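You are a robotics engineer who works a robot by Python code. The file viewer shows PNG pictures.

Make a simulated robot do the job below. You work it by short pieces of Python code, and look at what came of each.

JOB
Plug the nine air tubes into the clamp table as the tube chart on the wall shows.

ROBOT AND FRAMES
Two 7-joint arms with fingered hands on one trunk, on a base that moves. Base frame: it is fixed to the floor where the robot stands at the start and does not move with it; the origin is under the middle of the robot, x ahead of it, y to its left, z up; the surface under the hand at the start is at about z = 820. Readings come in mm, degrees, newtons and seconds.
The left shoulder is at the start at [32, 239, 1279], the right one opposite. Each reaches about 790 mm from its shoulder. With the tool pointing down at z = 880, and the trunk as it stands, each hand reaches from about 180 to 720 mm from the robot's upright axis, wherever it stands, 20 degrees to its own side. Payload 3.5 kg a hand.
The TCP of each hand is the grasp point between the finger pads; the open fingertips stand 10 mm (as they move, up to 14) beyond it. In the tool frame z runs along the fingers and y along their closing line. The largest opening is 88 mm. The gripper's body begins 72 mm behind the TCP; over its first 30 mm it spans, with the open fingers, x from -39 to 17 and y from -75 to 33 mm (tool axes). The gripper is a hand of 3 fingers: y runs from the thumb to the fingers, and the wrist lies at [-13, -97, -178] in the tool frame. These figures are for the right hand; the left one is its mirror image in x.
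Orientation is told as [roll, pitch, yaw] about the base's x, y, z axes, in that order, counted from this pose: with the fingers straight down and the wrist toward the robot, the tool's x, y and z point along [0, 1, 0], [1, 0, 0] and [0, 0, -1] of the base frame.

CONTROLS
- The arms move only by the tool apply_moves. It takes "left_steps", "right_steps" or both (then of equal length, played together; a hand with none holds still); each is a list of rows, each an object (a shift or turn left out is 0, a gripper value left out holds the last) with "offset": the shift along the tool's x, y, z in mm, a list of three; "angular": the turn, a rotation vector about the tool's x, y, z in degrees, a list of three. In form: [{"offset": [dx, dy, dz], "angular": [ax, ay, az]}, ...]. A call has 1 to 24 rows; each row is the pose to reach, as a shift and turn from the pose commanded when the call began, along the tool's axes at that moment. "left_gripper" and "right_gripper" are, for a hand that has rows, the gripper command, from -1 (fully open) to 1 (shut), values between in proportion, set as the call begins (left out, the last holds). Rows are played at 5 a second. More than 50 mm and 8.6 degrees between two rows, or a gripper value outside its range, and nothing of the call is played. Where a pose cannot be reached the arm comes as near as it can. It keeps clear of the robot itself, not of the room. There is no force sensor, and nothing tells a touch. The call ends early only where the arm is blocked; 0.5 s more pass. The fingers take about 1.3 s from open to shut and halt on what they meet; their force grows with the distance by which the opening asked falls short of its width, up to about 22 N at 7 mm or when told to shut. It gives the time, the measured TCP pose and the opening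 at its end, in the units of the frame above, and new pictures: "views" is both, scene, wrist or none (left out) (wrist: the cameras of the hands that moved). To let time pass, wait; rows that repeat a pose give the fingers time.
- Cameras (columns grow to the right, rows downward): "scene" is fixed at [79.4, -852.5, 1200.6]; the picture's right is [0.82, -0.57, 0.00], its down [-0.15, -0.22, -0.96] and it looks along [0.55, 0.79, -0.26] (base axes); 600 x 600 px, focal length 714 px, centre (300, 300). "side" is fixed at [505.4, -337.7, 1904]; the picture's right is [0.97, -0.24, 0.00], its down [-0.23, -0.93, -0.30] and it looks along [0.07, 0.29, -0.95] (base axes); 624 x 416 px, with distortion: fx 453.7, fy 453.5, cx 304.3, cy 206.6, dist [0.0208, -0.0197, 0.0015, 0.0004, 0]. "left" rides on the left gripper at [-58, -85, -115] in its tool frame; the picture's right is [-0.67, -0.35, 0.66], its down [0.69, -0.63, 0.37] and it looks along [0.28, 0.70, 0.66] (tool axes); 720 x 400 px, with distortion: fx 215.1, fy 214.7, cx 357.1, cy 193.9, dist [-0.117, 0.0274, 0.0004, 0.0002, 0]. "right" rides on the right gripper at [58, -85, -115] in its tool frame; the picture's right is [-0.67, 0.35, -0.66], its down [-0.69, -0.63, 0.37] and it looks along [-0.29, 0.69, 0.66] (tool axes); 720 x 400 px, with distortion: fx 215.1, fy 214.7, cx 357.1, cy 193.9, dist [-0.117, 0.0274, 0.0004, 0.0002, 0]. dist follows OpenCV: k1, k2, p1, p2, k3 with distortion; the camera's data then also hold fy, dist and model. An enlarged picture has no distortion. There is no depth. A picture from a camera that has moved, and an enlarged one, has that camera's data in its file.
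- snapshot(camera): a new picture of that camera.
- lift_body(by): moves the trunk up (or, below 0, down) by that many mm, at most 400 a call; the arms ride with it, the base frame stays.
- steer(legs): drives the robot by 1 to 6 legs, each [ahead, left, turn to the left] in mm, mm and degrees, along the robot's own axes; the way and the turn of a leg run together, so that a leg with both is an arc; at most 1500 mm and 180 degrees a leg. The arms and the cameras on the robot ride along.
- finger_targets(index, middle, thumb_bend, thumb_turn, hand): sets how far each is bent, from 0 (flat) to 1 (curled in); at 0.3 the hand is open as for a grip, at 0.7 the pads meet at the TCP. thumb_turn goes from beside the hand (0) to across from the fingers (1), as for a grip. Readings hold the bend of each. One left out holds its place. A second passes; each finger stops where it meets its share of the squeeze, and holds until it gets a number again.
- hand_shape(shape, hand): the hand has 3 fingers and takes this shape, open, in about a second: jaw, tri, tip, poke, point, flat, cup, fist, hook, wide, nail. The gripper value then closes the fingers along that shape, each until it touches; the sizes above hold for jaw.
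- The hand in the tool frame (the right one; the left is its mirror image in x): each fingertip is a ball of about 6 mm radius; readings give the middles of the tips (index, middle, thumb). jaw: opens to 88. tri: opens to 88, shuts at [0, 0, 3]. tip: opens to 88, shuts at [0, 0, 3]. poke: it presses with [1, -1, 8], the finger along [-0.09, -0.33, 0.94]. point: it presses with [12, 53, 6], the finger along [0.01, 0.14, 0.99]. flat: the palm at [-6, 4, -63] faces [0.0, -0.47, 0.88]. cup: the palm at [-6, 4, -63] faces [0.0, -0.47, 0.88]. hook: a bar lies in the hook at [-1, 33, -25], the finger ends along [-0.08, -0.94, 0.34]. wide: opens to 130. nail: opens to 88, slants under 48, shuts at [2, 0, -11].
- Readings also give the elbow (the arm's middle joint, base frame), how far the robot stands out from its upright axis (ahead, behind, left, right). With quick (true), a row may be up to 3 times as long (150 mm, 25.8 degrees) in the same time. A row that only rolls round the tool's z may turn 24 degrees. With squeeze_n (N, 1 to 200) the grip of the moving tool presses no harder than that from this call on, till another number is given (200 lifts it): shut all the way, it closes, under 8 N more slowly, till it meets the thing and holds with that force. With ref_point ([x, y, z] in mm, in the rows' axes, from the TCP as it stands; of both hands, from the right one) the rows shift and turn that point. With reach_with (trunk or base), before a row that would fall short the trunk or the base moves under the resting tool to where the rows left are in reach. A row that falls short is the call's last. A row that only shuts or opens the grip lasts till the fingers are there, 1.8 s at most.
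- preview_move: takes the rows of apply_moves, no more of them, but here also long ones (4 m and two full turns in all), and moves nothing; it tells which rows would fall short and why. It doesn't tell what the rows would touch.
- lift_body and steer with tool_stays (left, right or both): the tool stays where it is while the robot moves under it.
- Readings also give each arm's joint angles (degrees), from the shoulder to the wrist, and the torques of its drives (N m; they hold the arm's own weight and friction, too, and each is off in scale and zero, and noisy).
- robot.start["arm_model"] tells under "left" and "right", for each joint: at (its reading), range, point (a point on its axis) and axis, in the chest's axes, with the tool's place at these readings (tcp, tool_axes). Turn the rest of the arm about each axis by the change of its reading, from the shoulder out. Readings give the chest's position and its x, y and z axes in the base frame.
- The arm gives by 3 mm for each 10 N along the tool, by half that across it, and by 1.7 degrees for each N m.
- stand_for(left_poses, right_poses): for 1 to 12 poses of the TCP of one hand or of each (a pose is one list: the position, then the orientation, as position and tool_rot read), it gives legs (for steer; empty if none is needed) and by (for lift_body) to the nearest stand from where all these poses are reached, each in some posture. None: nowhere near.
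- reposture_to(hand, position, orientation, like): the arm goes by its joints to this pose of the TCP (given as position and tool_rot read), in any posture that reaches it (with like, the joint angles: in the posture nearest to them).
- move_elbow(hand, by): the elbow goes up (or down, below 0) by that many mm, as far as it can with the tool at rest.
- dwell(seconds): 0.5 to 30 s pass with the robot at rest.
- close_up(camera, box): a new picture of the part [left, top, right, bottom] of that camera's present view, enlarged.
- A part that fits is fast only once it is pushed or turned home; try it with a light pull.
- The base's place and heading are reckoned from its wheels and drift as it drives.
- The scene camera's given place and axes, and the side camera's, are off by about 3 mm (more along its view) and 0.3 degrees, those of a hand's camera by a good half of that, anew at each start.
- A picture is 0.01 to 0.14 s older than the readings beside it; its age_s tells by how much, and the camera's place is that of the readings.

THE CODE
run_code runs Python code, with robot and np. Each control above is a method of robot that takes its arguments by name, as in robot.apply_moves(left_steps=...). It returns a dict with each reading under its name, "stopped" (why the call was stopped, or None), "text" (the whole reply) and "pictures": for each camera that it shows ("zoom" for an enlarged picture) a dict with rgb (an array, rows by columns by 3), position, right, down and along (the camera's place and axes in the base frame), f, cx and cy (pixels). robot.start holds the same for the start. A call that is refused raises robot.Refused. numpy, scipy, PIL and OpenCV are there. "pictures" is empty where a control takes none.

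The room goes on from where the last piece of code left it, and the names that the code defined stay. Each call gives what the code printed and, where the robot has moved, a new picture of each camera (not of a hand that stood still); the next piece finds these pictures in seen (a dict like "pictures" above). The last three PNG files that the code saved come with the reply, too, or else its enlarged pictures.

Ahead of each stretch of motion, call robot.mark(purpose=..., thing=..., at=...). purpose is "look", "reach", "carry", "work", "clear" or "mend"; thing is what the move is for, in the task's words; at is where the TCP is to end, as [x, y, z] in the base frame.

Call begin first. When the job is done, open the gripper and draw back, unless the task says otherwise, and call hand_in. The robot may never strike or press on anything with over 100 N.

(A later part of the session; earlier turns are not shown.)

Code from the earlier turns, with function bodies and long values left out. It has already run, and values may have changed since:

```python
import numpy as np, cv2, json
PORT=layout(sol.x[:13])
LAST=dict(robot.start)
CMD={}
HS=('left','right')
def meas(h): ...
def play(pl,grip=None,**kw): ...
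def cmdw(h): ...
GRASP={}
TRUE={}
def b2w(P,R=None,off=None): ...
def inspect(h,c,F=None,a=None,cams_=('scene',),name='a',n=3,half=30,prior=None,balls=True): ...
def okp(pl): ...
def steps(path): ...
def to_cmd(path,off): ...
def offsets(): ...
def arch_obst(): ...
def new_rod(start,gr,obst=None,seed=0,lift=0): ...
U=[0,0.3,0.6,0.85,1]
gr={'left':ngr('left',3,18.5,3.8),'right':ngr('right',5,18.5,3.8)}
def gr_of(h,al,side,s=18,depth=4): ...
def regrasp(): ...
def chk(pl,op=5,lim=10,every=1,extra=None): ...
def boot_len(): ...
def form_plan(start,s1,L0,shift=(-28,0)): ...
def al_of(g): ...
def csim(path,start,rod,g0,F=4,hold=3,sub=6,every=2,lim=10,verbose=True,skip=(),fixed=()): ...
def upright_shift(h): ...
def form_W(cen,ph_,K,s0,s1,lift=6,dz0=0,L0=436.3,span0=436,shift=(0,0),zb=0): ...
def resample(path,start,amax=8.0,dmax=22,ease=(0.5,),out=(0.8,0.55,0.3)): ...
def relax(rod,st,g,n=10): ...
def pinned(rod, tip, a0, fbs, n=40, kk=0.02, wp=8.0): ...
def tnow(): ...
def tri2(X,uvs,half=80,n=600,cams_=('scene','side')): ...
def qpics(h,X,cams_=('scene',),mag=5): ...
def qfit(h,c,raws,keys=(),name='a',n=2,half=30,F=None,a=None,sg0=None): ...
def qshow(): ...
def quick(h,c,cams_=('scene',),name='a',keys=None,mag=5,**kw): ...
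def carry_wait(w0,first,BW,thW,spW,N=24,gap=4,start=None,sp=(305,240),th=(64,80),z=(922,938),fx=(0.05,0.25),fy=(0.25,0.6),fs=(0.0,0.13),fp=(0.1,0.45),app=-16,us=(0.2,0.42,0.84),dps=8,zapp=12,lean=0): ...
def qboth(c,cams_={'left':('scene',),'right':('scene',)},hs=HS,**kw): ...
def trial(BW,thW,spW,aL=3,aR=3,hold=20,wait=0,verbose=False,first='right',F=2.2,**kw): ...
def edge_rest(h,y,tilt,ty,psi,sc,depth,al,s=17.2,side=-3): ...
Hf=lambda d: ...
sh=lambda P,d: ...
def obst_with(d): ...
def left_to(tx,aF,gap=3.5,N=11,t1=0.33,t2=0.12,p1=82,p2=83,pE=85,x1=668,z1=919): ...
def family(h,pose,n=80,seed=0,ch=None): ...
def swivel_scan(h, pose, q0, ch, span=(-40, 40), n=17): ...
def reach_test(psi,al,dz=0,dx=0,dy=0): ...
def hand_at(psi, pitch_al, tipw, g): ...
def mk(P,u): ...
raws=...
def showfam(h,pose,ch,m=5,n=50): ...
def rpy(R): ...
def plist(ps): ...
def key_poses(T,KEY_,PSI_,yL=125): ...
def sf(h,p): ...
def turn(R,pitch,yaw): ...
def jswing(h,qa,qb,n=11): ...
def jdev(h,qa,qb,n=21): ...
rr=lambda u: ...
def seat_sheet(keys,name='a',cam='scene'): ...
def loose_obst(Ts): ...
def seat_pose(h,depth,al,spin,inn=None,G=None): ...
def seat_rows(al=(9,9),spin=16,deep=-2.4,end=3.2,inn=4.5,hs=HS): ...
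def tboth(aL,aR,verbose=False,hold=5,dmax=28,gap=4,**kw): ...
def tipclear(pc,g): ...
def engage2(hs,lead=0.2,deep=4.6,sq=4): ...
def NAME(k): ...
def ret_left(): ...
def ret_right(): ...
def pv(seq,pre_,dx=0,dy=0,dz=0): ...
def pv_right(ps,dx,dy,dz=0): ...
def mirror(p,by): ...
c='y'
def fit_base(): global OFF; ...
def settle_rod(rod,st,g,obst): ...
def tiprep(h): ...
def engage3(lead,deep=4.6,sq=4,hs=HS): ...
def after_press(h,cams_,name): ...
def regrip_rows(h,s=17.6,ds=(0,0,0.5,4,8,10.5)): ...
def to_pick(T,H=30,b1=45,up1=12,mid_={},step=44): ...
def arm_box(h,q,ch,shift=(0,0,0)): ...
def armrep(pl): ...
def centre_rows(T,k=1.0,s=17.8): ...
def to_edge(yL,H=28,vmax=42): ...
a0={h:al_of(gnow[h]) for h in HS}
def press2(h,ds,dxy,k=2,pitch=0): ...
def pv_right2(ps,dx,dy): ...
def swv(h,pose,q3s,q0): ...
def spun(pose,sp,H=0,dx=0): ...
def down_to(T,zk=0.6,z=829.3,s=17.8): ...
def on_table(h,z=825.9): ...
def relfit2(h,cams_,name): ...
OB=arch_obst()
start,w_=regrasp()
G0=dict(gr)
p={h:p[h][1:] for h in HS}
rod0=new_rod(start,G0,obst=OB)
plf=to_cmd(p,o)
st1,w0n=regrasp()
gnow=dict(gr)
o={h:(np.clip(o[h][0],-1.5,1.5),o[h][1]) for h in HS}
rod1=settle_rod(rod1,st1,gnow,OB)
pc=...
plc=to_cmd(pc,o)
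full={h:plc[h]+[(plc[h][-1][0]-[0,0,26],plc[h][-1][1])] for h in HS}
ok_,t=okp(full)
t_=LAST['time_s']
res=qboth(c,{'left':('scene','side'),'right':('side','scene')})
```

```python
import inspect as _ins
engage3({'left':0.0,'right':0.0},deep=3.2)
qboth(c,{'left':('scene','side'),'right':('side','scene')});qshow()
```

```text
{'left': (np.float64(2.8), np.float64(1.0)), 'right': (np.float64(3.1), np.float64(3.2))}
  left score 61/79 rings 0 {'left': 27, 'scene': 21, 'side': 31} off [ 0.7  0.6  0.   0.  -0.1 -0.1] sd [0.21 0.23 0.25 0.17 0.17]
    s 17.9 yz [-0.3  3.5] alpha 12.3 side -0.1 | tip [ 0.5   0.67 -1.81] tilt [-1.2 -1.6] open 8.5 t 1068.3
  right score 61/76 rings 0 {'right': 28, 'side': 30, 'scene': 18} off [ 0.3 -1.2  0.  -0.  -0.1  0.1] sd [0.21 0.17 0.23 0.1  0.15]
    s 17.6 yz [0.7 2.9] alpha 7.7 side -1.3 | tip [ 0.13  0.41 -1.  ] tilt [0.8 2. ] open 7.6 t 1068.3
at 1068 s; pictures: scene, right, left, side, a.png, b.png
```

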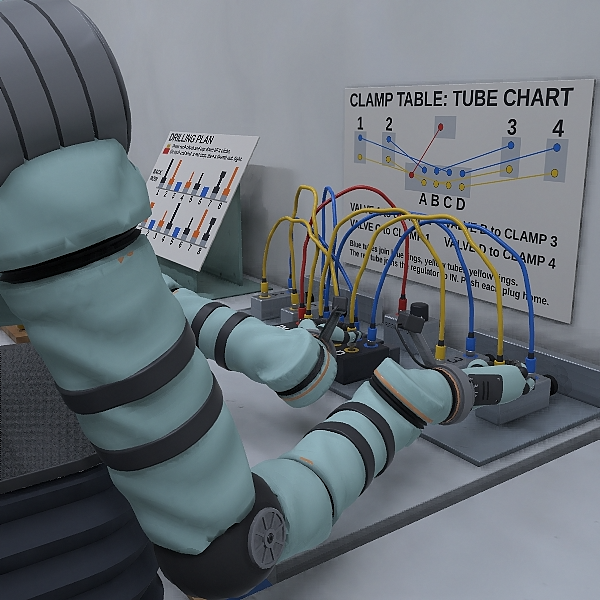

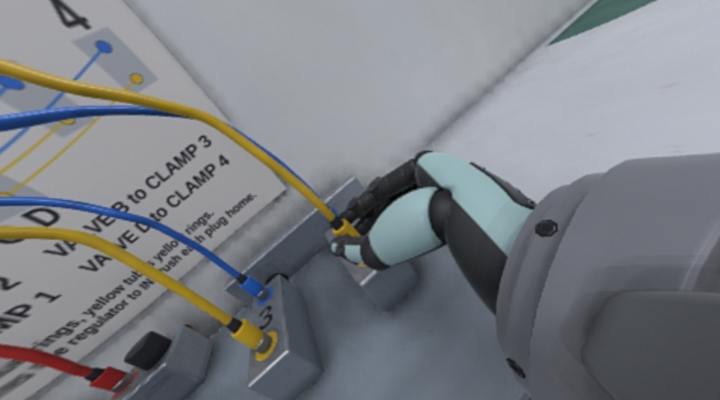

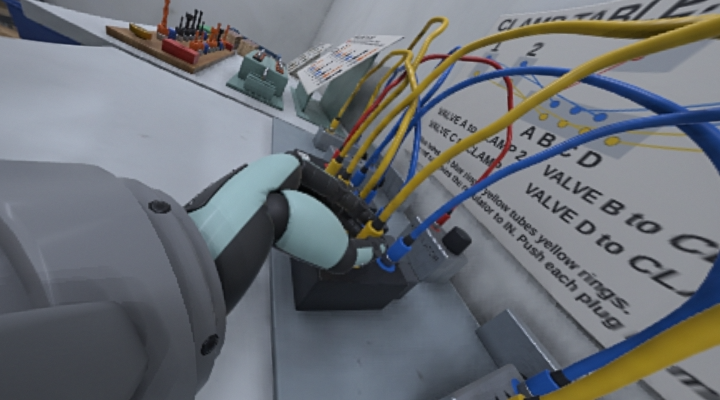

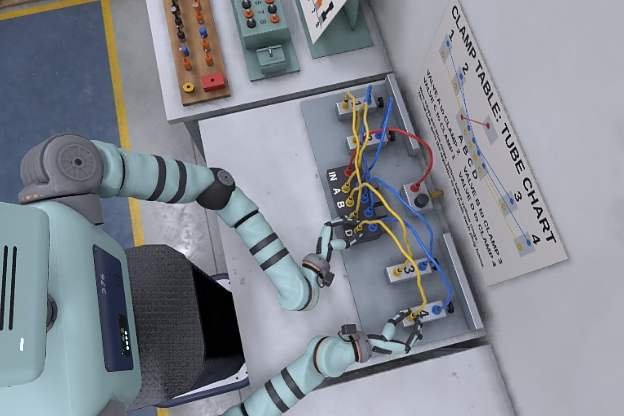

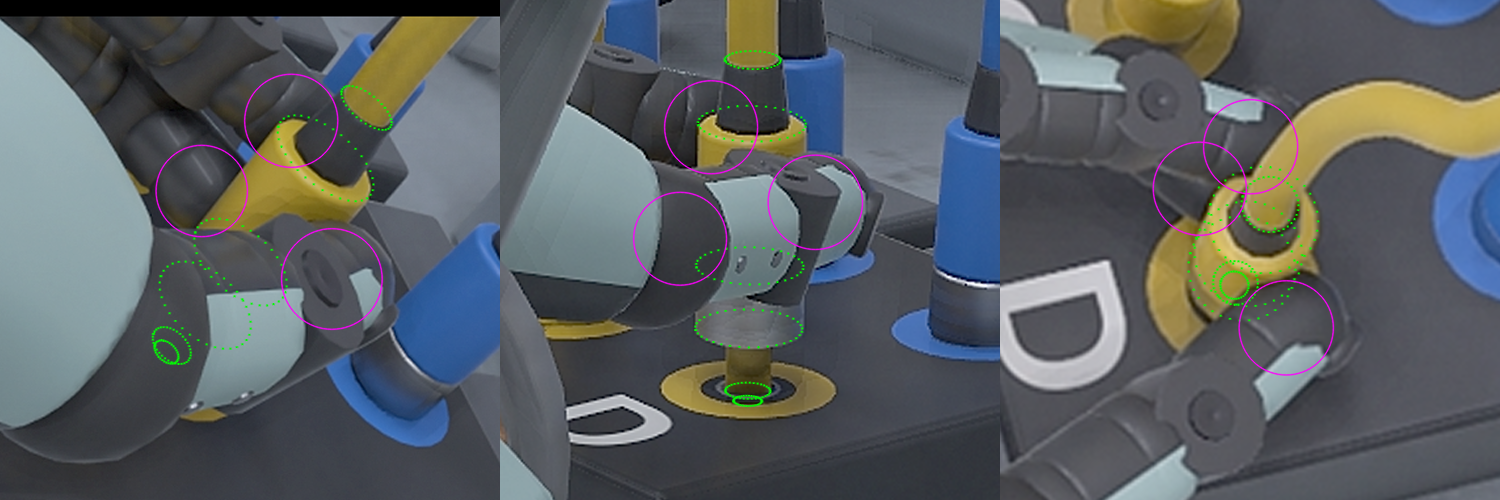

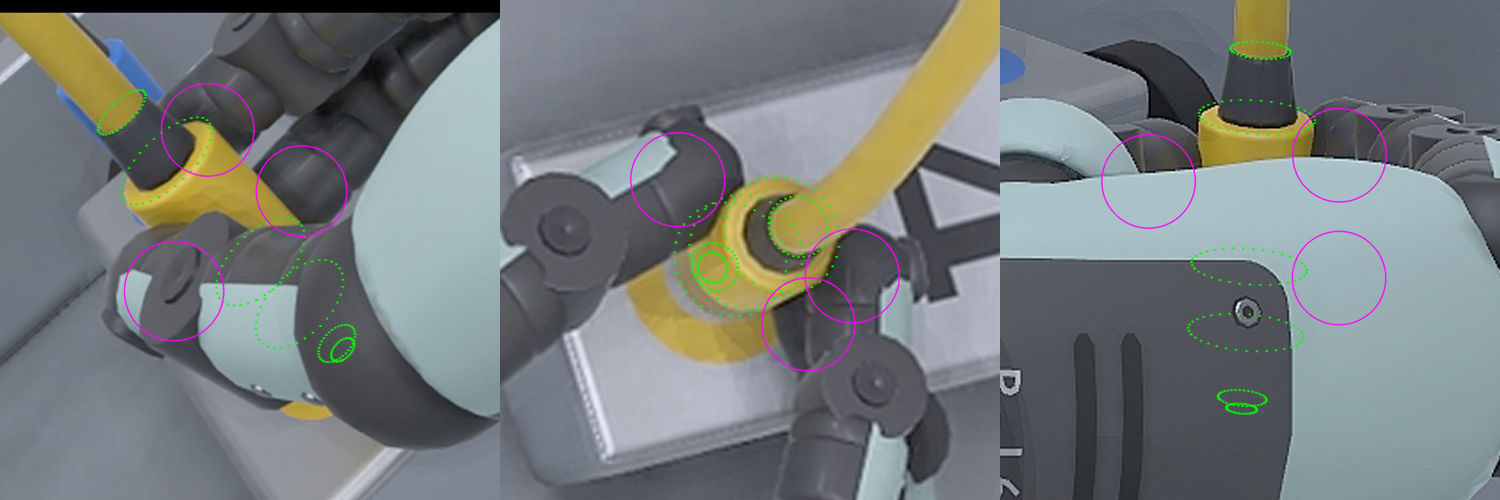

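```python
us={h:upright_shift(h) for h in ('left','right')}
print(us)
rows={h:press2(h,[0.2,1.0,5.5,10.5,14.5,17.2,18],us[h]) for h in ('left','right')}
print(okp(rows))
print(type(rows['left']), rows['left'][-1])
```

```text
{'left': array([0.09, 0.07]), 'right': array([-0.51, -1.33])}
(True, 'every row is in reach')
<class 'list'> (array([ 685.27, -109.45,  873.71]), array([[-0.19, -0.08,  0.98],
       [ 0.01,  1.  ,  0.08],
       [-0.98,  0.02, -0.19]]))
at 1068 s; pictures: scene, side
```

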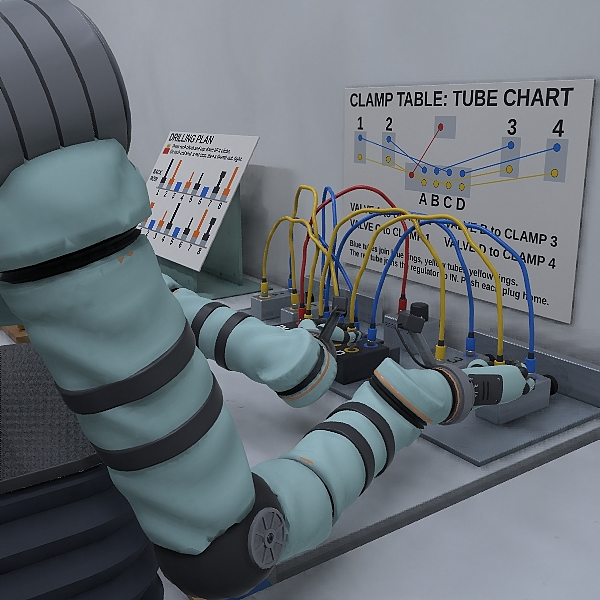

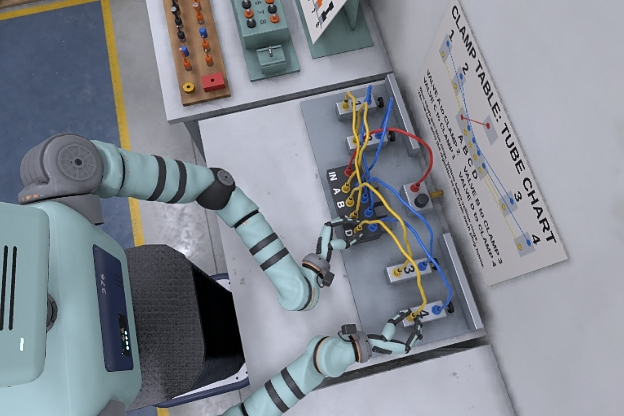

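```python
robot.mark(purpose='work',thing='yellow tube plugs pressed home in valve D and clamp 4',at=[float(x) for x in rows['left'][-1][0]])
r=play(rows,grip={'left':1,'right':1},squeeze_n=20)
after_press('left',('scene','side'),'a');after_press('right',('side','scene'),'b');qshow()
```

```text
left score 63/79 rings 0 {'left': 29, 'scene': 22, 'side': 28} off [ 1.5  1.6 -0.  -0.  -0.2 -0.1] sd [0.24 0.29 0.26 0.31 0.27]
    s 12.6 yz [-0.7  4.2] alpha 14.0 side -1.6 | tip [-0.07  0.2  -8.99] tilt [-3.5 -3.3] open 5.0 t 1069.9
   F-port [-0.64 -0.35  0.27]
  right score 34/61 rings 0 {'right': 19, 'side': 23, 'scene': 19} off [ 0.6 -0.4  0.1  0.  -0.2  0. ] sd [0.28 0.17 0.26 0.2  0.38]
    s 11.2 yz [1.3 0.9] alpha 11.2 side 3.6 | tip [-2.52 -1.66 -5.56] tilt [ 0.4 -4.1] open 6.7 t 1069.9
   F-port [-2.46 -2.32  3.71]
at 1070 s; pictures: scene, right, left, side, a.png, b.png
```

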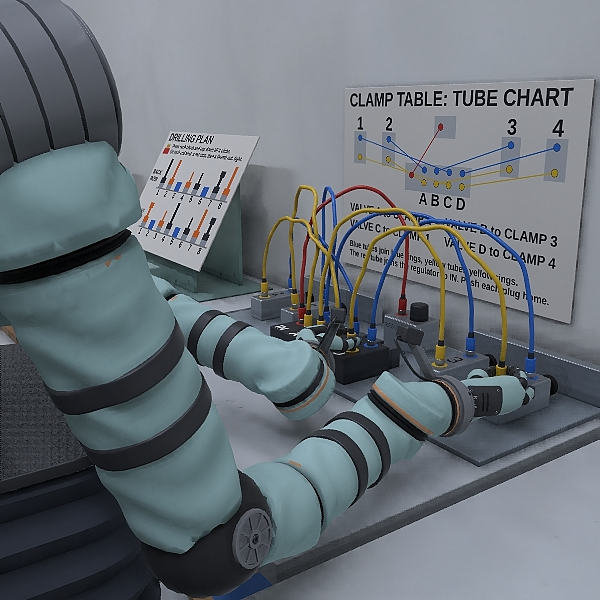

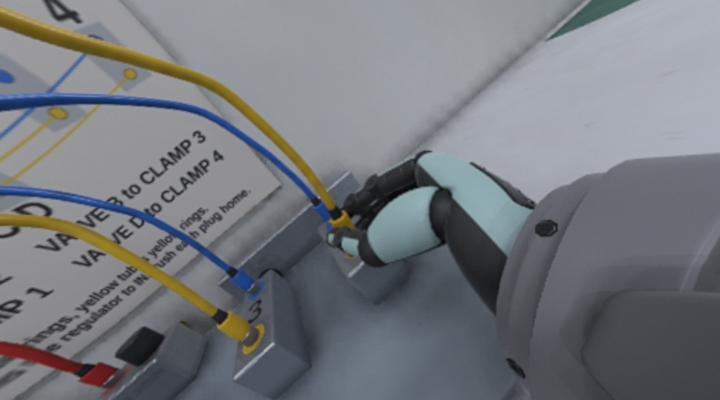

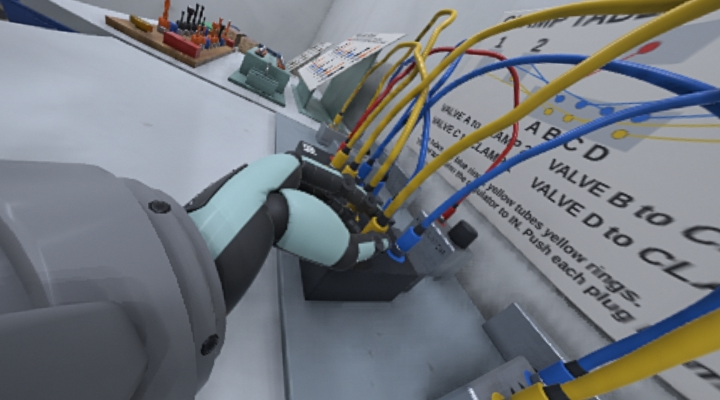

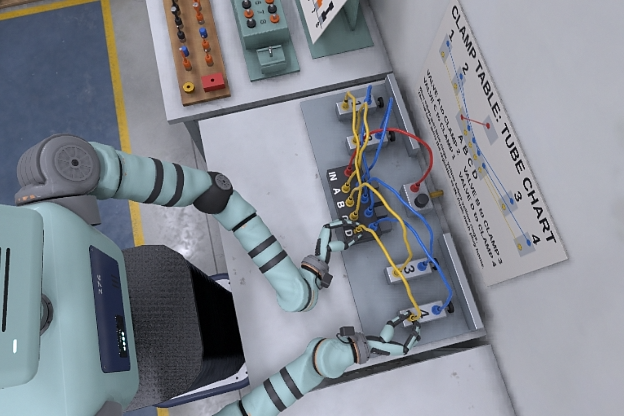

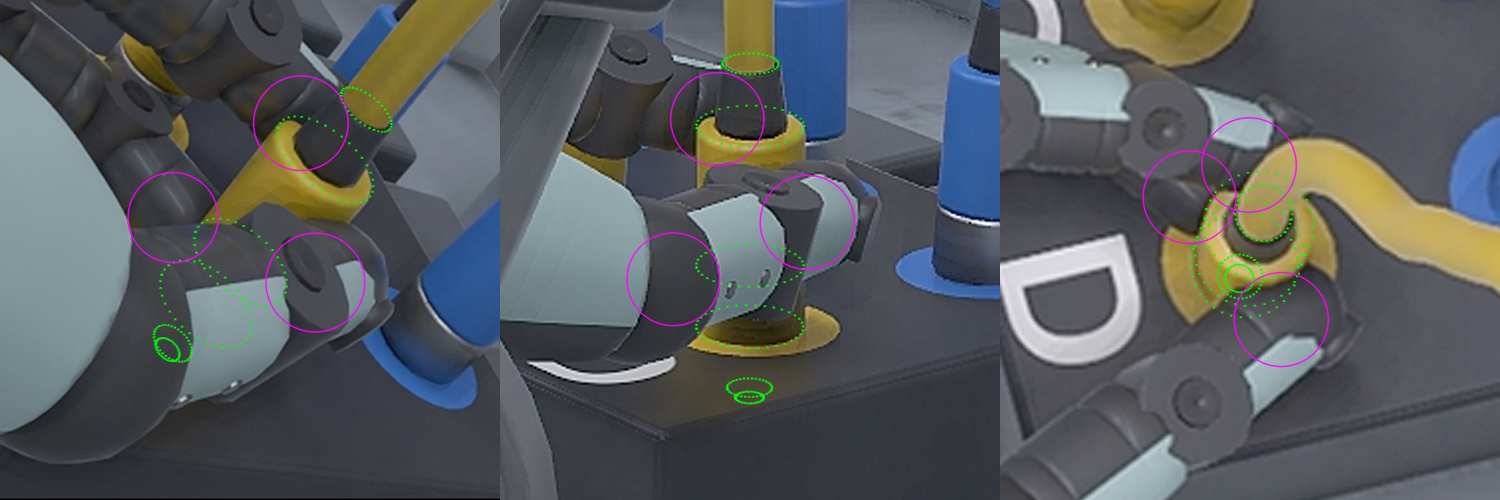

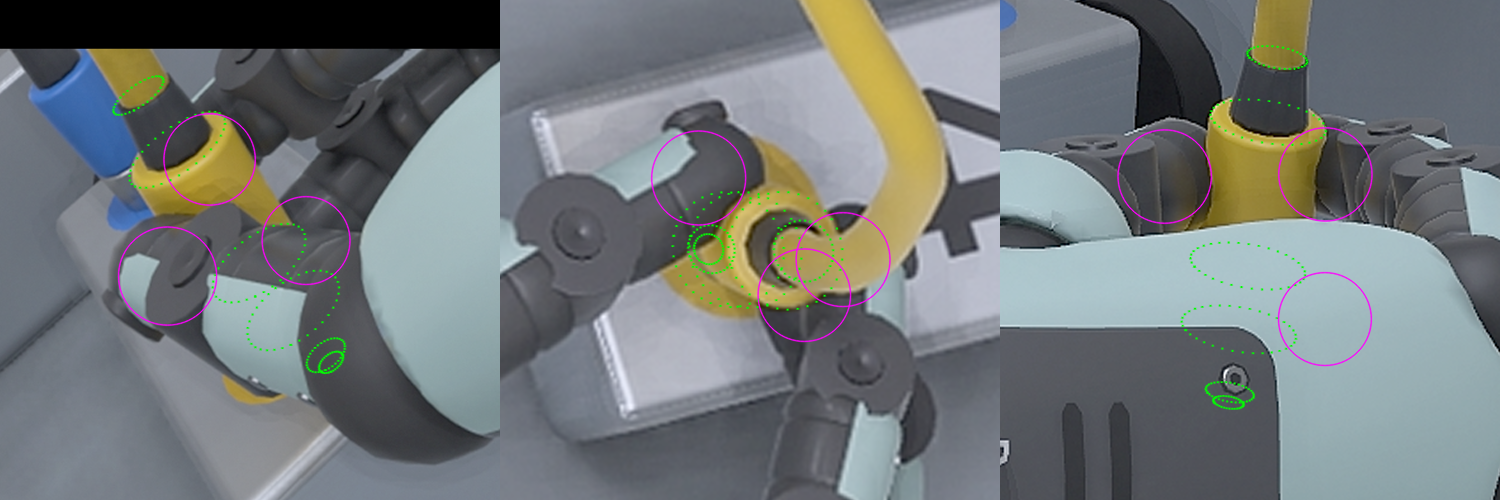

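```python
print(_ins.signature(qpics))
P=PORT['4y'];print(P)
raws=qpics('right',('side','scene')) if len(_ins.signature(qpics).parameters)>=2 else None
print(type(raws))
def U(v): v=np.array(v,float); return v/np.linalg.norm(v)
a0=U([-0.12,-0.06,1])
res=qfit('right',c,raws,keys=(),name='b',n=4,F=P+a0*5,a=a0)
print(TRUE['right'] if isinstance(TRUE,dict) else TRUE)
qshow()
tiprep('right')
```

```text
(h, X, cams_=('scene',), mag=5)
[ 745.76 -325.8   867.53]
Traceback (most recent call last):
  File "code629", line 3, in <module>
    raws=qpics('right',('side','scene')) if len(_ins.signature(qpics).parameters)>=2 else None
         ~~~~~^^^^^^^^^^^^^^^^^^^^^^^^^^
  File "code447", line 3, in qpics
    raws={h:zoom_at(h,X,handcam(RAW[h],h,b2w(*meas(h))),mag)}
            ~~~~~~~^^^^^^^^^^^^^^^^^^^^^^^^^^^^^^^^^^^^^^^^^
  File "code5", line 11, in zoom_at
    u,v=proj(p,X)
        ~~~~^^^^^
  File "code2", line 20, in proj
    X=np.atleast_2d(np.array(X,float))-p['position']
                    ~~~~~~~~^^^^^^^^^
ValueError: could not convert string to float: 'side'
at 1070 s; pictures: none, as the robot has not moved
```

```python
raws=qpics('right',P+np.array([0,0,12.]),('side','scene'),5)
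a0=U([-0.12,-0.06,1])
res=qfit('right',c,raws,keys=(),name='b',n=4,F=P+a0*5,a=a0)
print(res if not isinstance(res,dict) else {k:np.round(v,2) for k,v in res.items() if k in ('F','a')})
qshow()
tiprep('right')
```

```text
Traceback (most recent call last):
  File "code630", line 2, in <module>
    a0=U([-0.12,-0.06,1])
TypeError: 'list' object is not callable
at 1070 s; pictures: 8143_zoom.png, 8144_zoom.png, 8145_zoom.png
```

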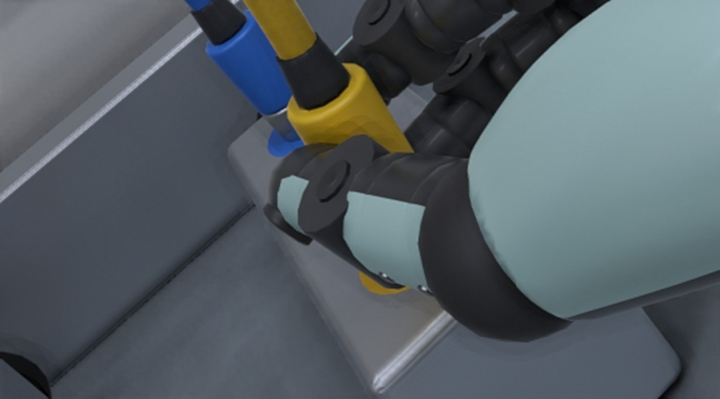

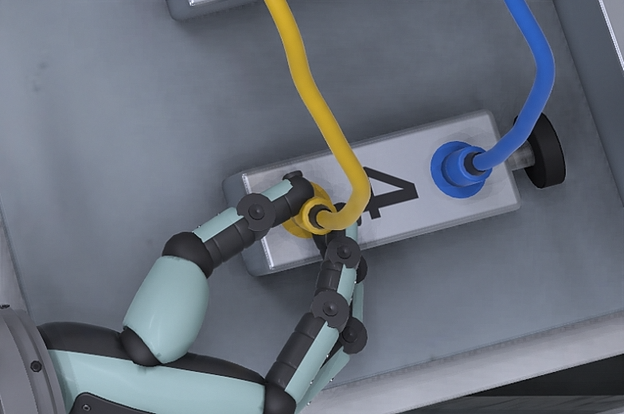

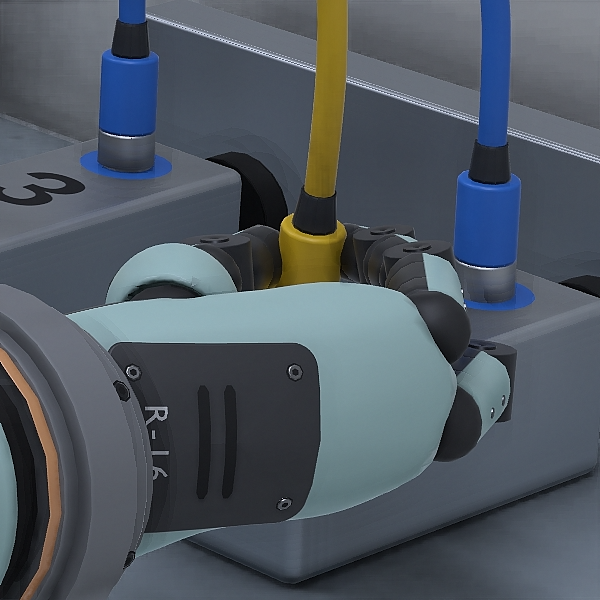

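```python
import types
def uses(name):
    out=[]
    def rec(co):
        if name in co.co_names: return True
        return any(rec(k) for k in co.co_consts if isinstance(k,types.CodeType))
    for k,v in list(globals().items()):
        if isinstance(v,types.FunctionType) and rec(v.__code__): out.append(k)
    return out
print(uses('P'),uses('raws'),uses('res'))
def unitv(v):
    v=np.array(v,float); return v/np.linalg.norm(v)
a0=unitv([-0.03,-0.17,1])
res=qfit('right',c,raws,keys=(),name='b',n=4,F=PORT['4y']+a0*4.5,a=a0)
print(type(res))
print({k:np.round(v,2) for k,v in TRUE['right'].items() if k in ('F','a')} if isinstance(TRUE['right'],dict) else TRUE['right'])
qshow()
tiprep('right')
```

```text
['run_rod', 'csim', 'pinned', 'trial', 'tboth'] [] []
  right score 55/63 rings 0 {'right': 28, 'side': 14, 'scene': 21} off [ 1.1 -0.6  0.1 -0.  -0.1 -0. ] sd [0.25 0.19 0.24 0.12 0.27]
    s 10.7 yz [1.6 2.1] alpha 16.8 side 3.5 | tip [ 0.23  0.42 -4.88] tilt [-4.1 -7.5] open 6.7 t 1069.9
<class 'dict'>
(array([ 742.  , -328.04,  882.7 ]), array([[ 0.12,  0.62,  0.78],
       [ 0.1 , -0.79,  0.61],
       [ 0.99,  0.  , -0.16]]))
   tip right [ 0.23  0.42 -4.88] tilt [-4.1 -7.5] t 1069.9
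at 1070 s; pictures: b.png
```

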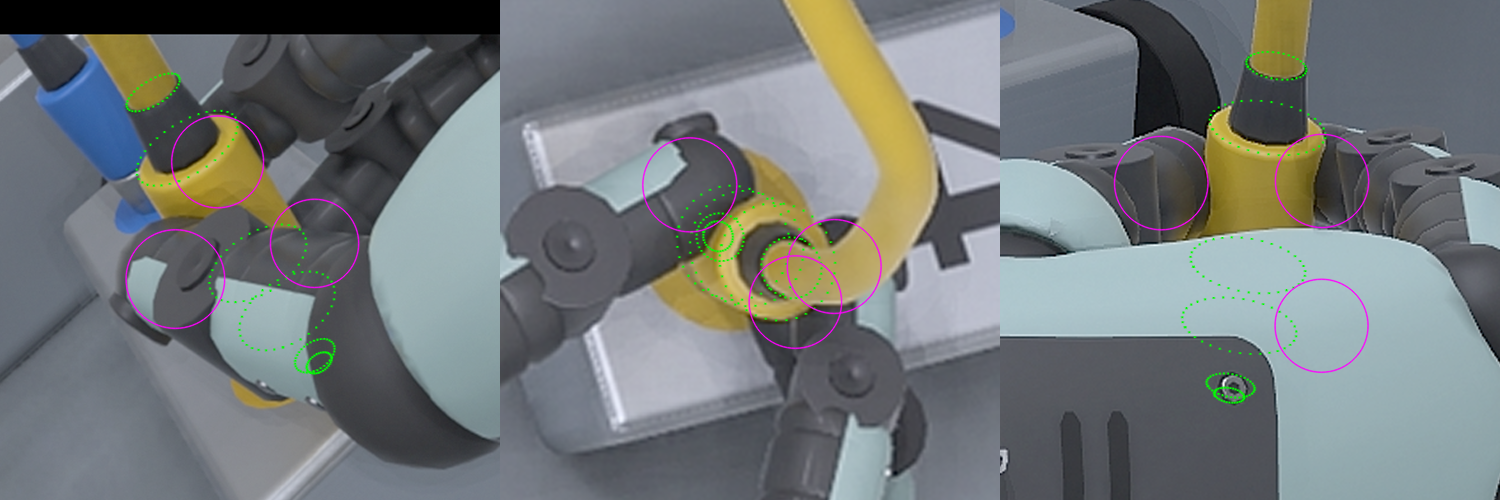

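```python
for h in ('left','right'):
    Pc,Rc=cmdw(h);Pm,Rm=b2w(*meas(h))
    print(h,'cmd-meas',(Pc-Pm).round(2),'true-meas',(TRUE[h][0]-Pm).round(2),'rot',np.degrees(np.arccos(np.clip((np.trace(Rc.T@Rm)-1)/2,-1,1))).round(2))
    Ft,at=GRASP[h];print('  grasp',Ft.round(2),at.round(3))
print([k for k in LAST.keys()])
print({k:LAST[k] for k in LAST if 'tip' in k or 'bend' in k or 'open' in k})
```

```text
left cmd-meas [ 2.68  2.94 -7.49] true-meas [-1.37  2.34  0.39] rot 0.75
  grasp [12.22 -0.39  7.22] [-0.97 -0.03 -0.24]
right cmd-meas [ 0.37  0.24 -7.97] true-meas [ 0.04  1.41 -0.1 ] rot 0.75
  grasp [-10.18   0.91   5.17] [ 0.95  0.06 -0.29]
['stopped', 'text', 'time_s', 'left_position', 'left_tool_rot', 'left_opening', 'left_shape', 'left_bend', 'left_fingertips', 'left_joint angles', 'left_joint torques', 'left_elbow', 'right_position', 'right_tool_rot', 'right_opening', 'right_shape', 'right_bend', 'right_fingertips', 'right_joint angles', 'right_joint torques', 'right_elbow', 'trunk travel left (down, up)', 'robot x, y, heading', 'stands out', 'chest position', 'chest axes', 'pictures', 'arm_model', "left joints allow a turn about the tool's z of", "right joints allow a turn about the tool's z of", 'taken', 'stopped in leg 1']
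{'left_opening': 5.0, 'left_bend': [0.67, 0.68, 0.66, 0.99], 'left_fingertips': [[-11.8, 6.4, 2.9], [8.7, 8.7, 2.3], [-3.8, -10.9, 3.0]], 'right_opening': 6.7, 'right_bend': [0.65, 0.67, 0.67, 0.99], 'right_fingertips': [[7.9, 8.9, 3.7], [-8.9, 10.0, 3.5], [6.3, -8.8, 1.7]]}
at 1070 s; pictures: none, as the robot has not moved
```

```python
rows={'left':press2('left',[-7,-12,-15],(-1.0,-1.0)),'right':press2('right',[-5,-7.5,-7.8],(0,0))}
print(okp(rows))
robot.mark(purpose='work',thing='light pull on yellow plug in valve D; ease off the plug at clamp 4',at=[float(x) for x in rows['left'][-1][0]])
r=play(rows,grip={'left':1,'right':1},squeeze_n=12.5)
for h in ('left','right'):
    Pc,Rc=cmdw(h);Pm,Rm=b2w(*meas(h));print(h,'cmd-meas',(Pc-Pm).round(2))
after_press('left',('scene','side'),'a')
raws=qpics('right',PORT['4y']+np.array([0,0,12.]),('side','scene'),5)
a0=unitv([-0.06,-0.13,1]);res=qfit('right',c,raws,keys=(),name='b',n=4,F=PORT['4y']+a0*4.4,a=a0);print('F-port',(res['F']-PORT['4y']).round(2))
qshow()
```

```text
(True, 'every row is in reach')
left cmd-meas [ 0.77 -0.26  0.01]
right cmd-meas [-1.33  0.05 -1.27]
  left score 48/66 rings 0 {'left': 25, 'scene': 17, 'side': 24} off [ 1.6  0.4  0.   0.1 -0.2 -0.1] sd [0.21 0.24 0.26 0.2  0.18]
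    s 19.2 yz [-0.2  3. ] alpha 12.5 side 1.8 | tip [-0.82 -0.58 -9.12] tilt [-1.5  0.6] open 6.0 t 1071.2
   F-port [-1.06 -0.49  0.18]
  right score 55/69 rings 0 {'right': 26, 'side': 22, 'scene': 21} off [ 1.1 -1.3  0.1 -0.1 -0.2  0. ] sd [0.22 0.18 0.24 0.12 0.19]
    s 12.2 yz [1.5 1.1] alpha 14.8 side 4.5 | tip [ 0.64  0.24 -4.81] tilt [-1.3 -6.9] open 7.6 t 1071.2
F-port [ 0.43 -0.88  4.42]
at 1071 s; pictures: scene, left, side, a.png, b.png
```

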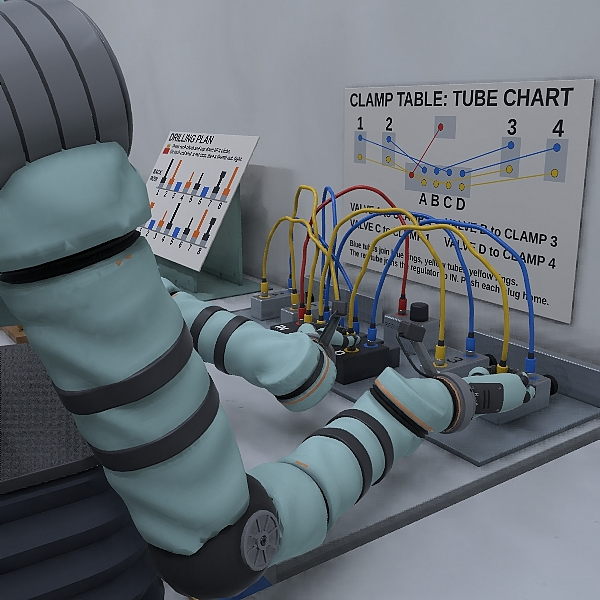

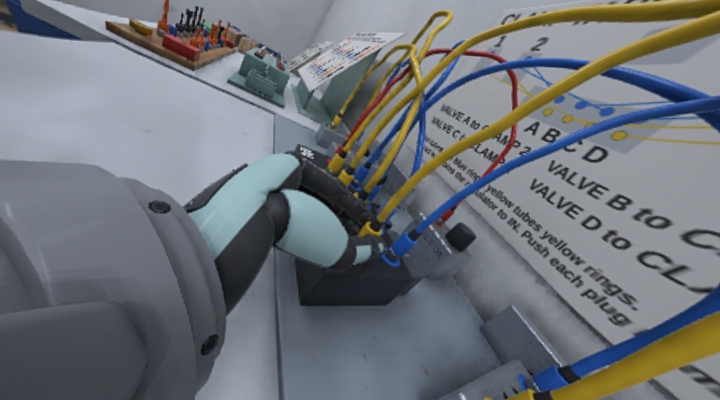

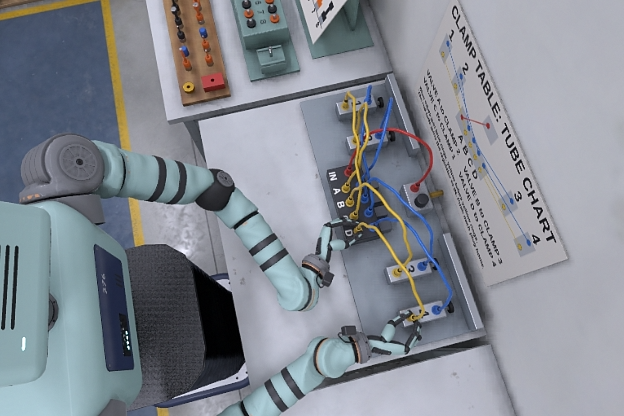

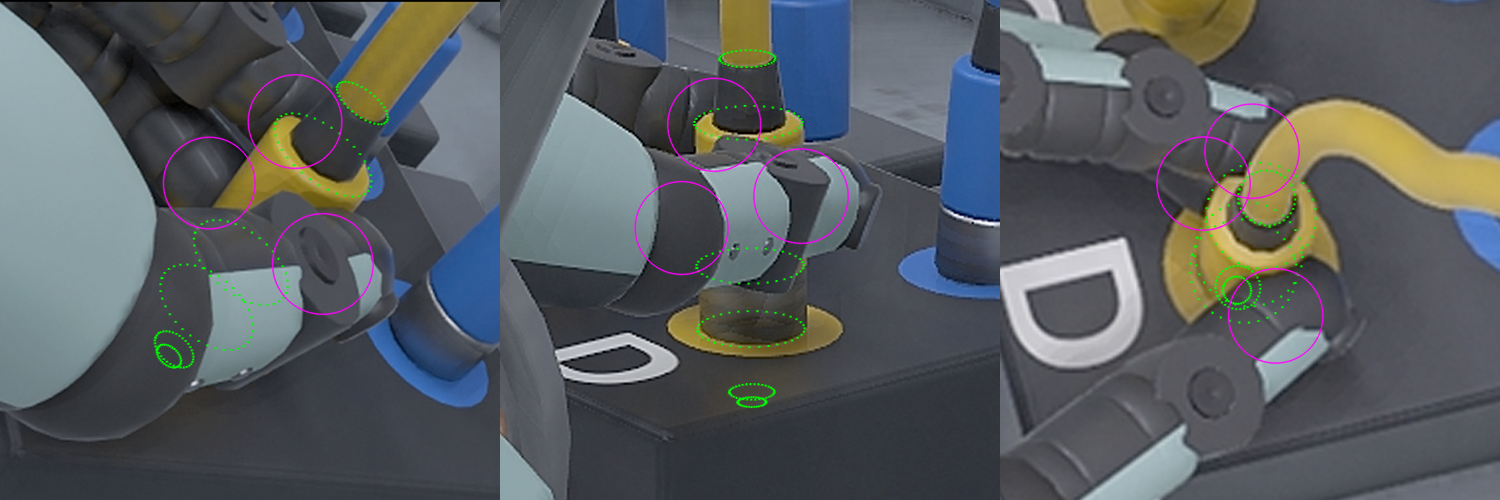

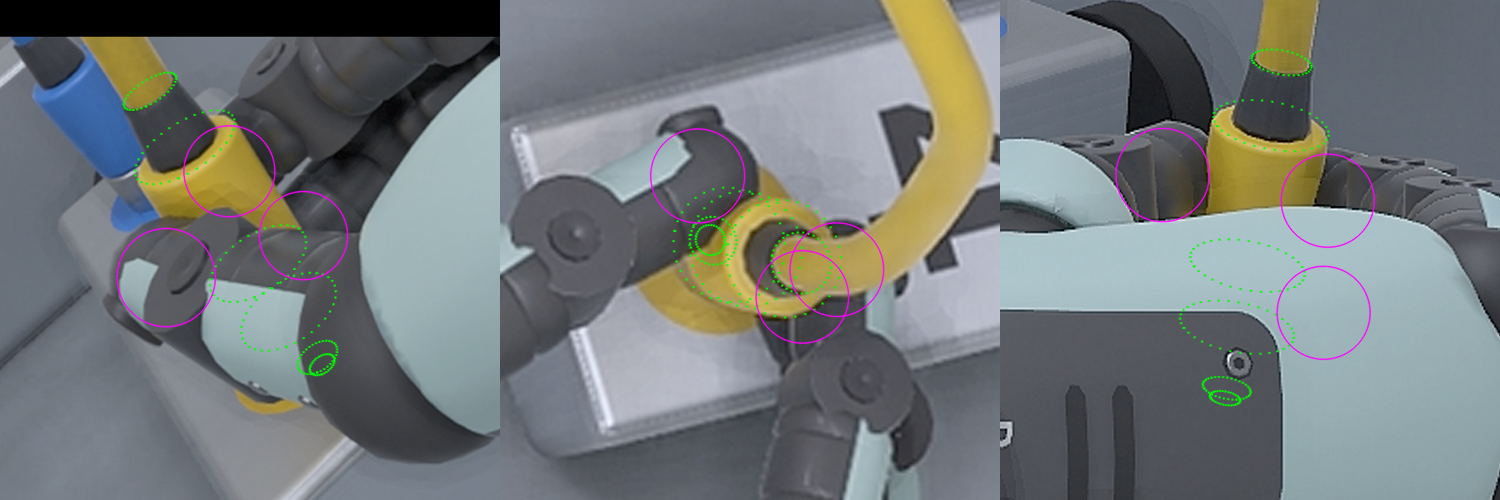

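```python
rows={'left':press2('left',[-3,-5.5,-6.5,-6.5],(0,0)),'right':press2('right',[-1,-3,-6,-7.5],(0.4,0.2),k=4)}
print(okp(rows))
robot.mark(purpose='mend',thing='higher grip on the half-seated yellow plug at clamp 4; light pull at valve D',at=[float(x) for x in rows['right'][-1][0]])
r=play(rows,grip={'left':1,'right':0.55},squeeze_n=12.5)
for h in ('left','right'):
    Pc,Rc=cmdw(h);Pm,Rm=b2w(*meas(h));print(h,'cmd-meas',(Pc-Pm).round(2))
print({k:LAST[k] for k in LAST if 'tip' in k or 'open' in k});print(LAST['left_joint torques'])
after_press('left',('scene','side'),'a')
raws=qpics('right',PORT['4y']+np.array([0,0,12.]),('side','scene'),5)
a0=unitv([0,-0.05,1]);res=qfit('right',c,raws,keys=(),name='b',n=4,F=PORT['4y']+a0*4.4,a=a0);print('F-port',(res['F']-PORT['4y']).round(2))
qshow()
```

```text
(True, 'every row is in reach')
left cmd-meas [-0.32  1.55  0.91]
right cmd-meas [-1.73 -0.55 -0.27]
{'left_opening': 5.0, 'left_fingertips': [[-5.3, 6.1, 2.8], [8.7, 8.7, 2.3], [4.7, -11.4, 2.3]], 'right_opening': 19.4, 'right_fingertips': [[5.3, 16.0, 2.6], [-8.6, 16.3, 2.4], [1.0, -16.3, 2.3]]}
[15.62, -0.46, 5.16, 3.56, -2.55, -1.29, 0.29]
  left score 46/58 rings 0 {'left': 22, 'scene': 9, 'side': 27} off [ 0.8  1.6 -0.  -0.1 -0.1 -0.1] sd [0.22 0.23 0.27 0.18 0.18]
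    s 24.6 yz [0.3 2.1] alpha 12.6 side -1.0 | tip [-0.61  0.75 -7.61] tilt [-1.3 -2.3] open 5.0 t 1072.5
   F-port [-0.83  0.38  1.68]
  right score 58/70 rings 0 {'right': 33, 'side': 17, 'scene': 20} off [ 0.9 -1.4  0.1 -0.1 -0.2  0. ] sd [0.26 0.19 0.24 0.11 0.26]
    s 17.8 yz [1.4 0.5] alpha 13.2 side 3.1 | tip [ 0.36  0.11 -4.67] tilt [-0.7 -5. ] open 19.4 t 1072.5
F-port [ 0.24 -0.69  4.6 ]
at 1072 s; pictures: scene, right, left, side, a.png, b.png
```

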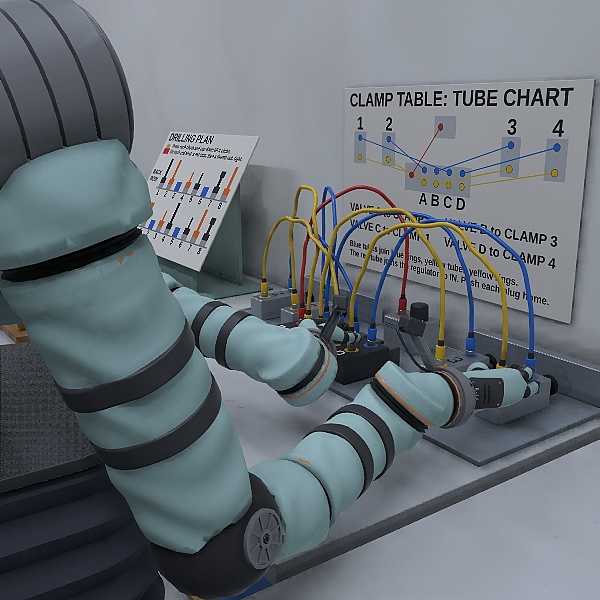

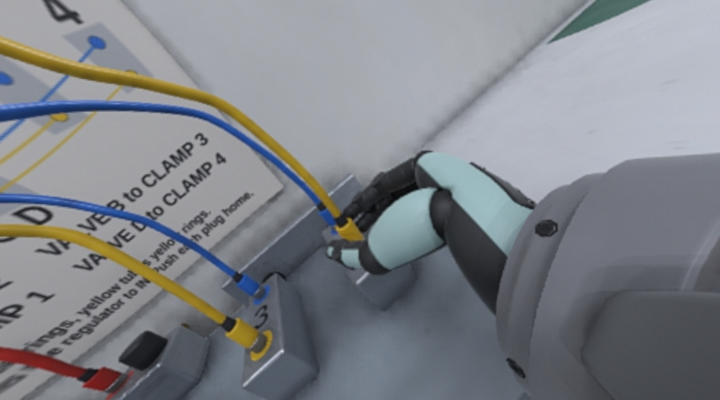

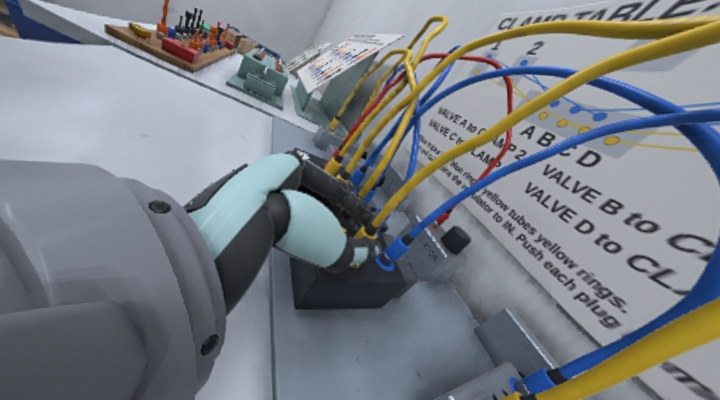

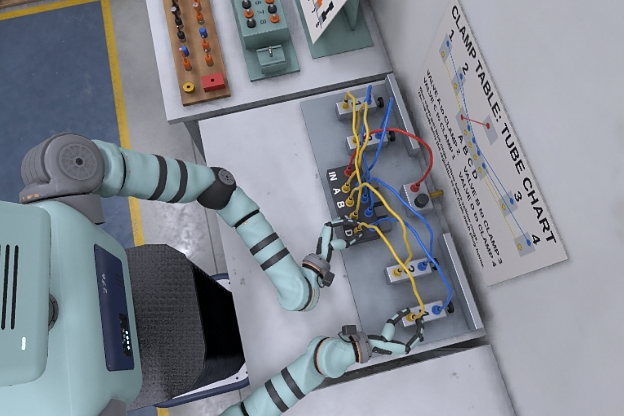

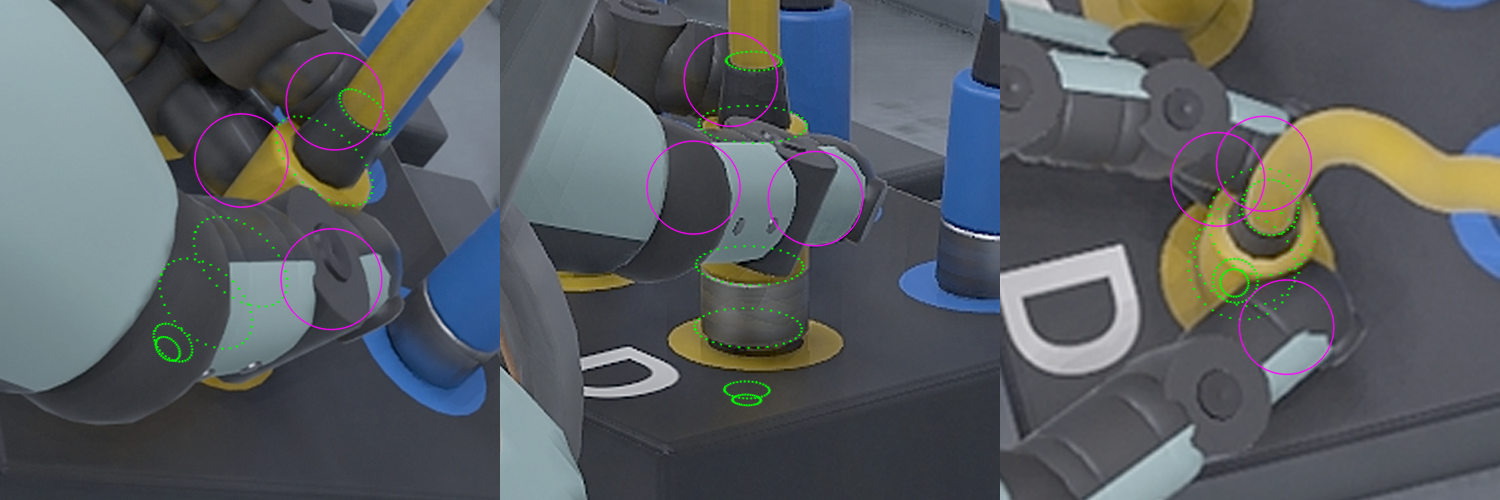

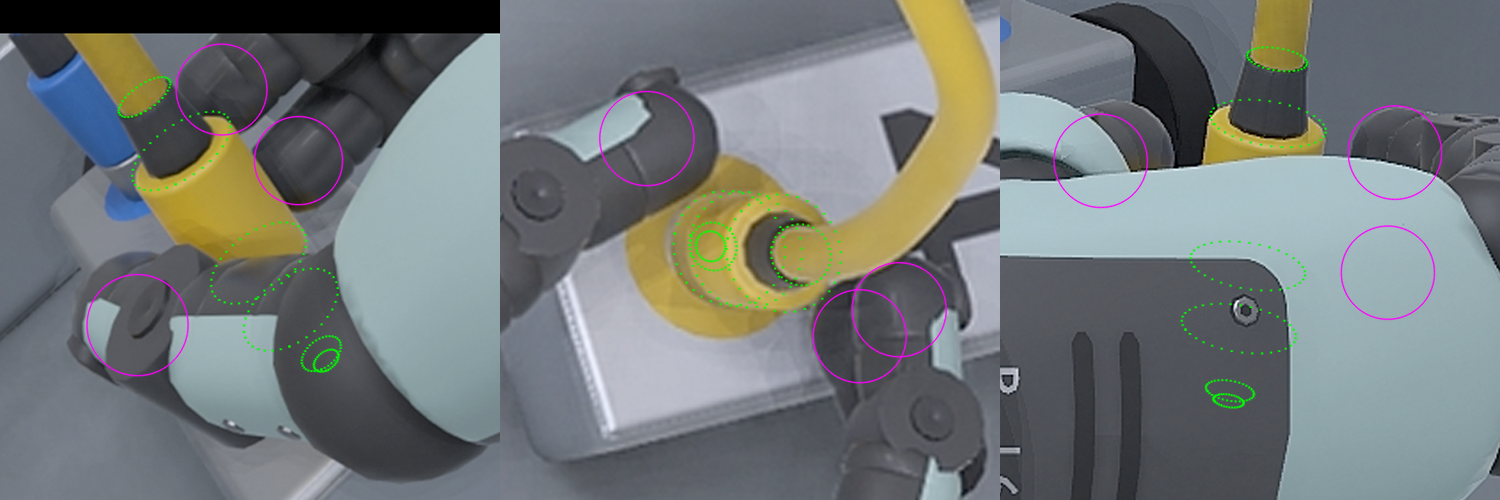

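```python
rows={'left':press2('left',[4,8.5,10.5,7],(0.3,0.3)),'right':press2('right',[0,0,0,0],(-0.7,-1.6),k=2)}
print(okp(rows))
robot.mark(purpose='work',thing='yellow plug pushed flush in valve D; centre on the plug at clamp 4',at=[float(x) for x in rows['left'][-1][0]])
r=play(rows,grip={'left':1,'right':0.55},squeeze_n=10)
for h in ('left','right'):
    Pc,Rc=cmdw(h);Pm,Rm=b2w(*meas(h));print(h,'cmd-meas',(Pc-Pm).round(2))
print({k:LAST[k] for k in LAST if 'tip' in k or 'open' in k})
after_press('left',('scene','side'),'a')
raws=qpics('right',PORT['4y']+np.array([0,0,12.]),('side','scene'),5)
a0=unitv([0,-0.08,1]);res=qfit('right',c,raws,keys=(),name='b',n=4,F=PORT['4y']+a0*4.4,a=a0);print('F-port',(res['F']-PORT['4y']).round(2))
qshow()
```

```text
Traceback (most recent call last):
  File "code637", line 1, in <module>
    rows={'left':press2('left',[4,8.5,10.5,7],(0.3,0.3)),'right':press2('right',[0,0,0,0],(-0.7,-1.6),k=2)}
                                                                 ~~~~~~^^^^^^^^^^^^^^^^^^^^^^^^^^^^^^^^^^^
  File "code582", line 3, in press2
    return [w2b(P+np.r_[np.array(dxy)*min(1,(i+1)/k),-d],rotm(ax,np.radians(pitch*d/m))@R) for i,d in enumerate(ds)]
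                                                                            ~~~~~~~^~
ZeroDivisionError: division by zero
at 1072 s; pictures: none, as the robot has not moved
```

```python
rows={'left':press2('left',[4,8.5,10.5,7],(0.3,0.3)),'right':press2('right',[-0.1,-0.2,-0.2,-0.2],(-0.7,-1.6),k=2)}
print(okp(rows))
robot.mark(purpose='work',thing='yellow plug pushed flush in valve D; centre on the plug at clamp 4',at=[float(x) for x in rows['left'][-1][0]])
r=play(rows,grip={'left':1,'right':0.55},squeeze_n=10)
for h in ('left','right'):
    Pc,Rc=cmdw(h);Pm,Rm=b2w(*meas(h));print(h,'cmd-meas',(Pc-Pm).round(2))
print({k:LAST[k] for k in LAST if 'tip' in k or 'open' in k})
after_press('left',('scene','side'),'a')
raws=qpics('right',PORT['4y']+np.array([0,0,12.]),('side','scene'),5)
a0=unitv([0,-0.08,1]);res=qfit('right',c,raws,keys=(),name='b',n=4,F=PORT['4y']+a0*4.4,a=a0);print('F-port',(res['F']-PORT['4y']).round(2))
qshow()
```

```text
(True, 'every row is in reach')
left cmd-meas [ 0.26 -1.45 -2.89]
right cmd-meas [-0.52 -0.36 -0.57]
{'left_opening': 3.8, 'left_fingertips': [[-5.3, 8.1, 4.1], [8.9, 10.5, 4.2], [2.0, -10.4, 1.9]], 'right_opening': 20.1, 'right_fingertips': [[5.3, 16.0, 2.6], [-8.6, 16.3, 2.4], [0.6, -15.5, 2.8]]}
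  left score 48/59 rings 0 {'left': 24, 'scene': 13, 'side': 22} off [ 0.9  1.   0.  -0.  -0.1 -0.1] sd [0.27 0.31 0.27 0.34 0.3 ]
    s 22.1 yz [0.6 1.8] alpha 11.9 side 3.9 | tip [-0.52  0.07 -9.01] tilt [-1.4  2.4] open 3.8 t 1073.6
   F-port [-0.75  0.47  0.28]
  right score 58/71 rings 0 {'right': 33, 'side': 18, 'scene': 20} off [ 1.5 -1.9  0.1 -0.1 -0.1  0. ] sd [0.24 0.19 0.24 0.11 0.24]
    s 18.0 yz [1.6 2.1] alpha 13.2 side 3.1 | tip [ 0.52  0.13 -4.72] tilt [-0.8 -4.8] open 20.1 t 1073.6
F-port [ 0.38 -0.65  4.55]
at 1074 s; pictures: scene, left, side, a.png, b.png
```

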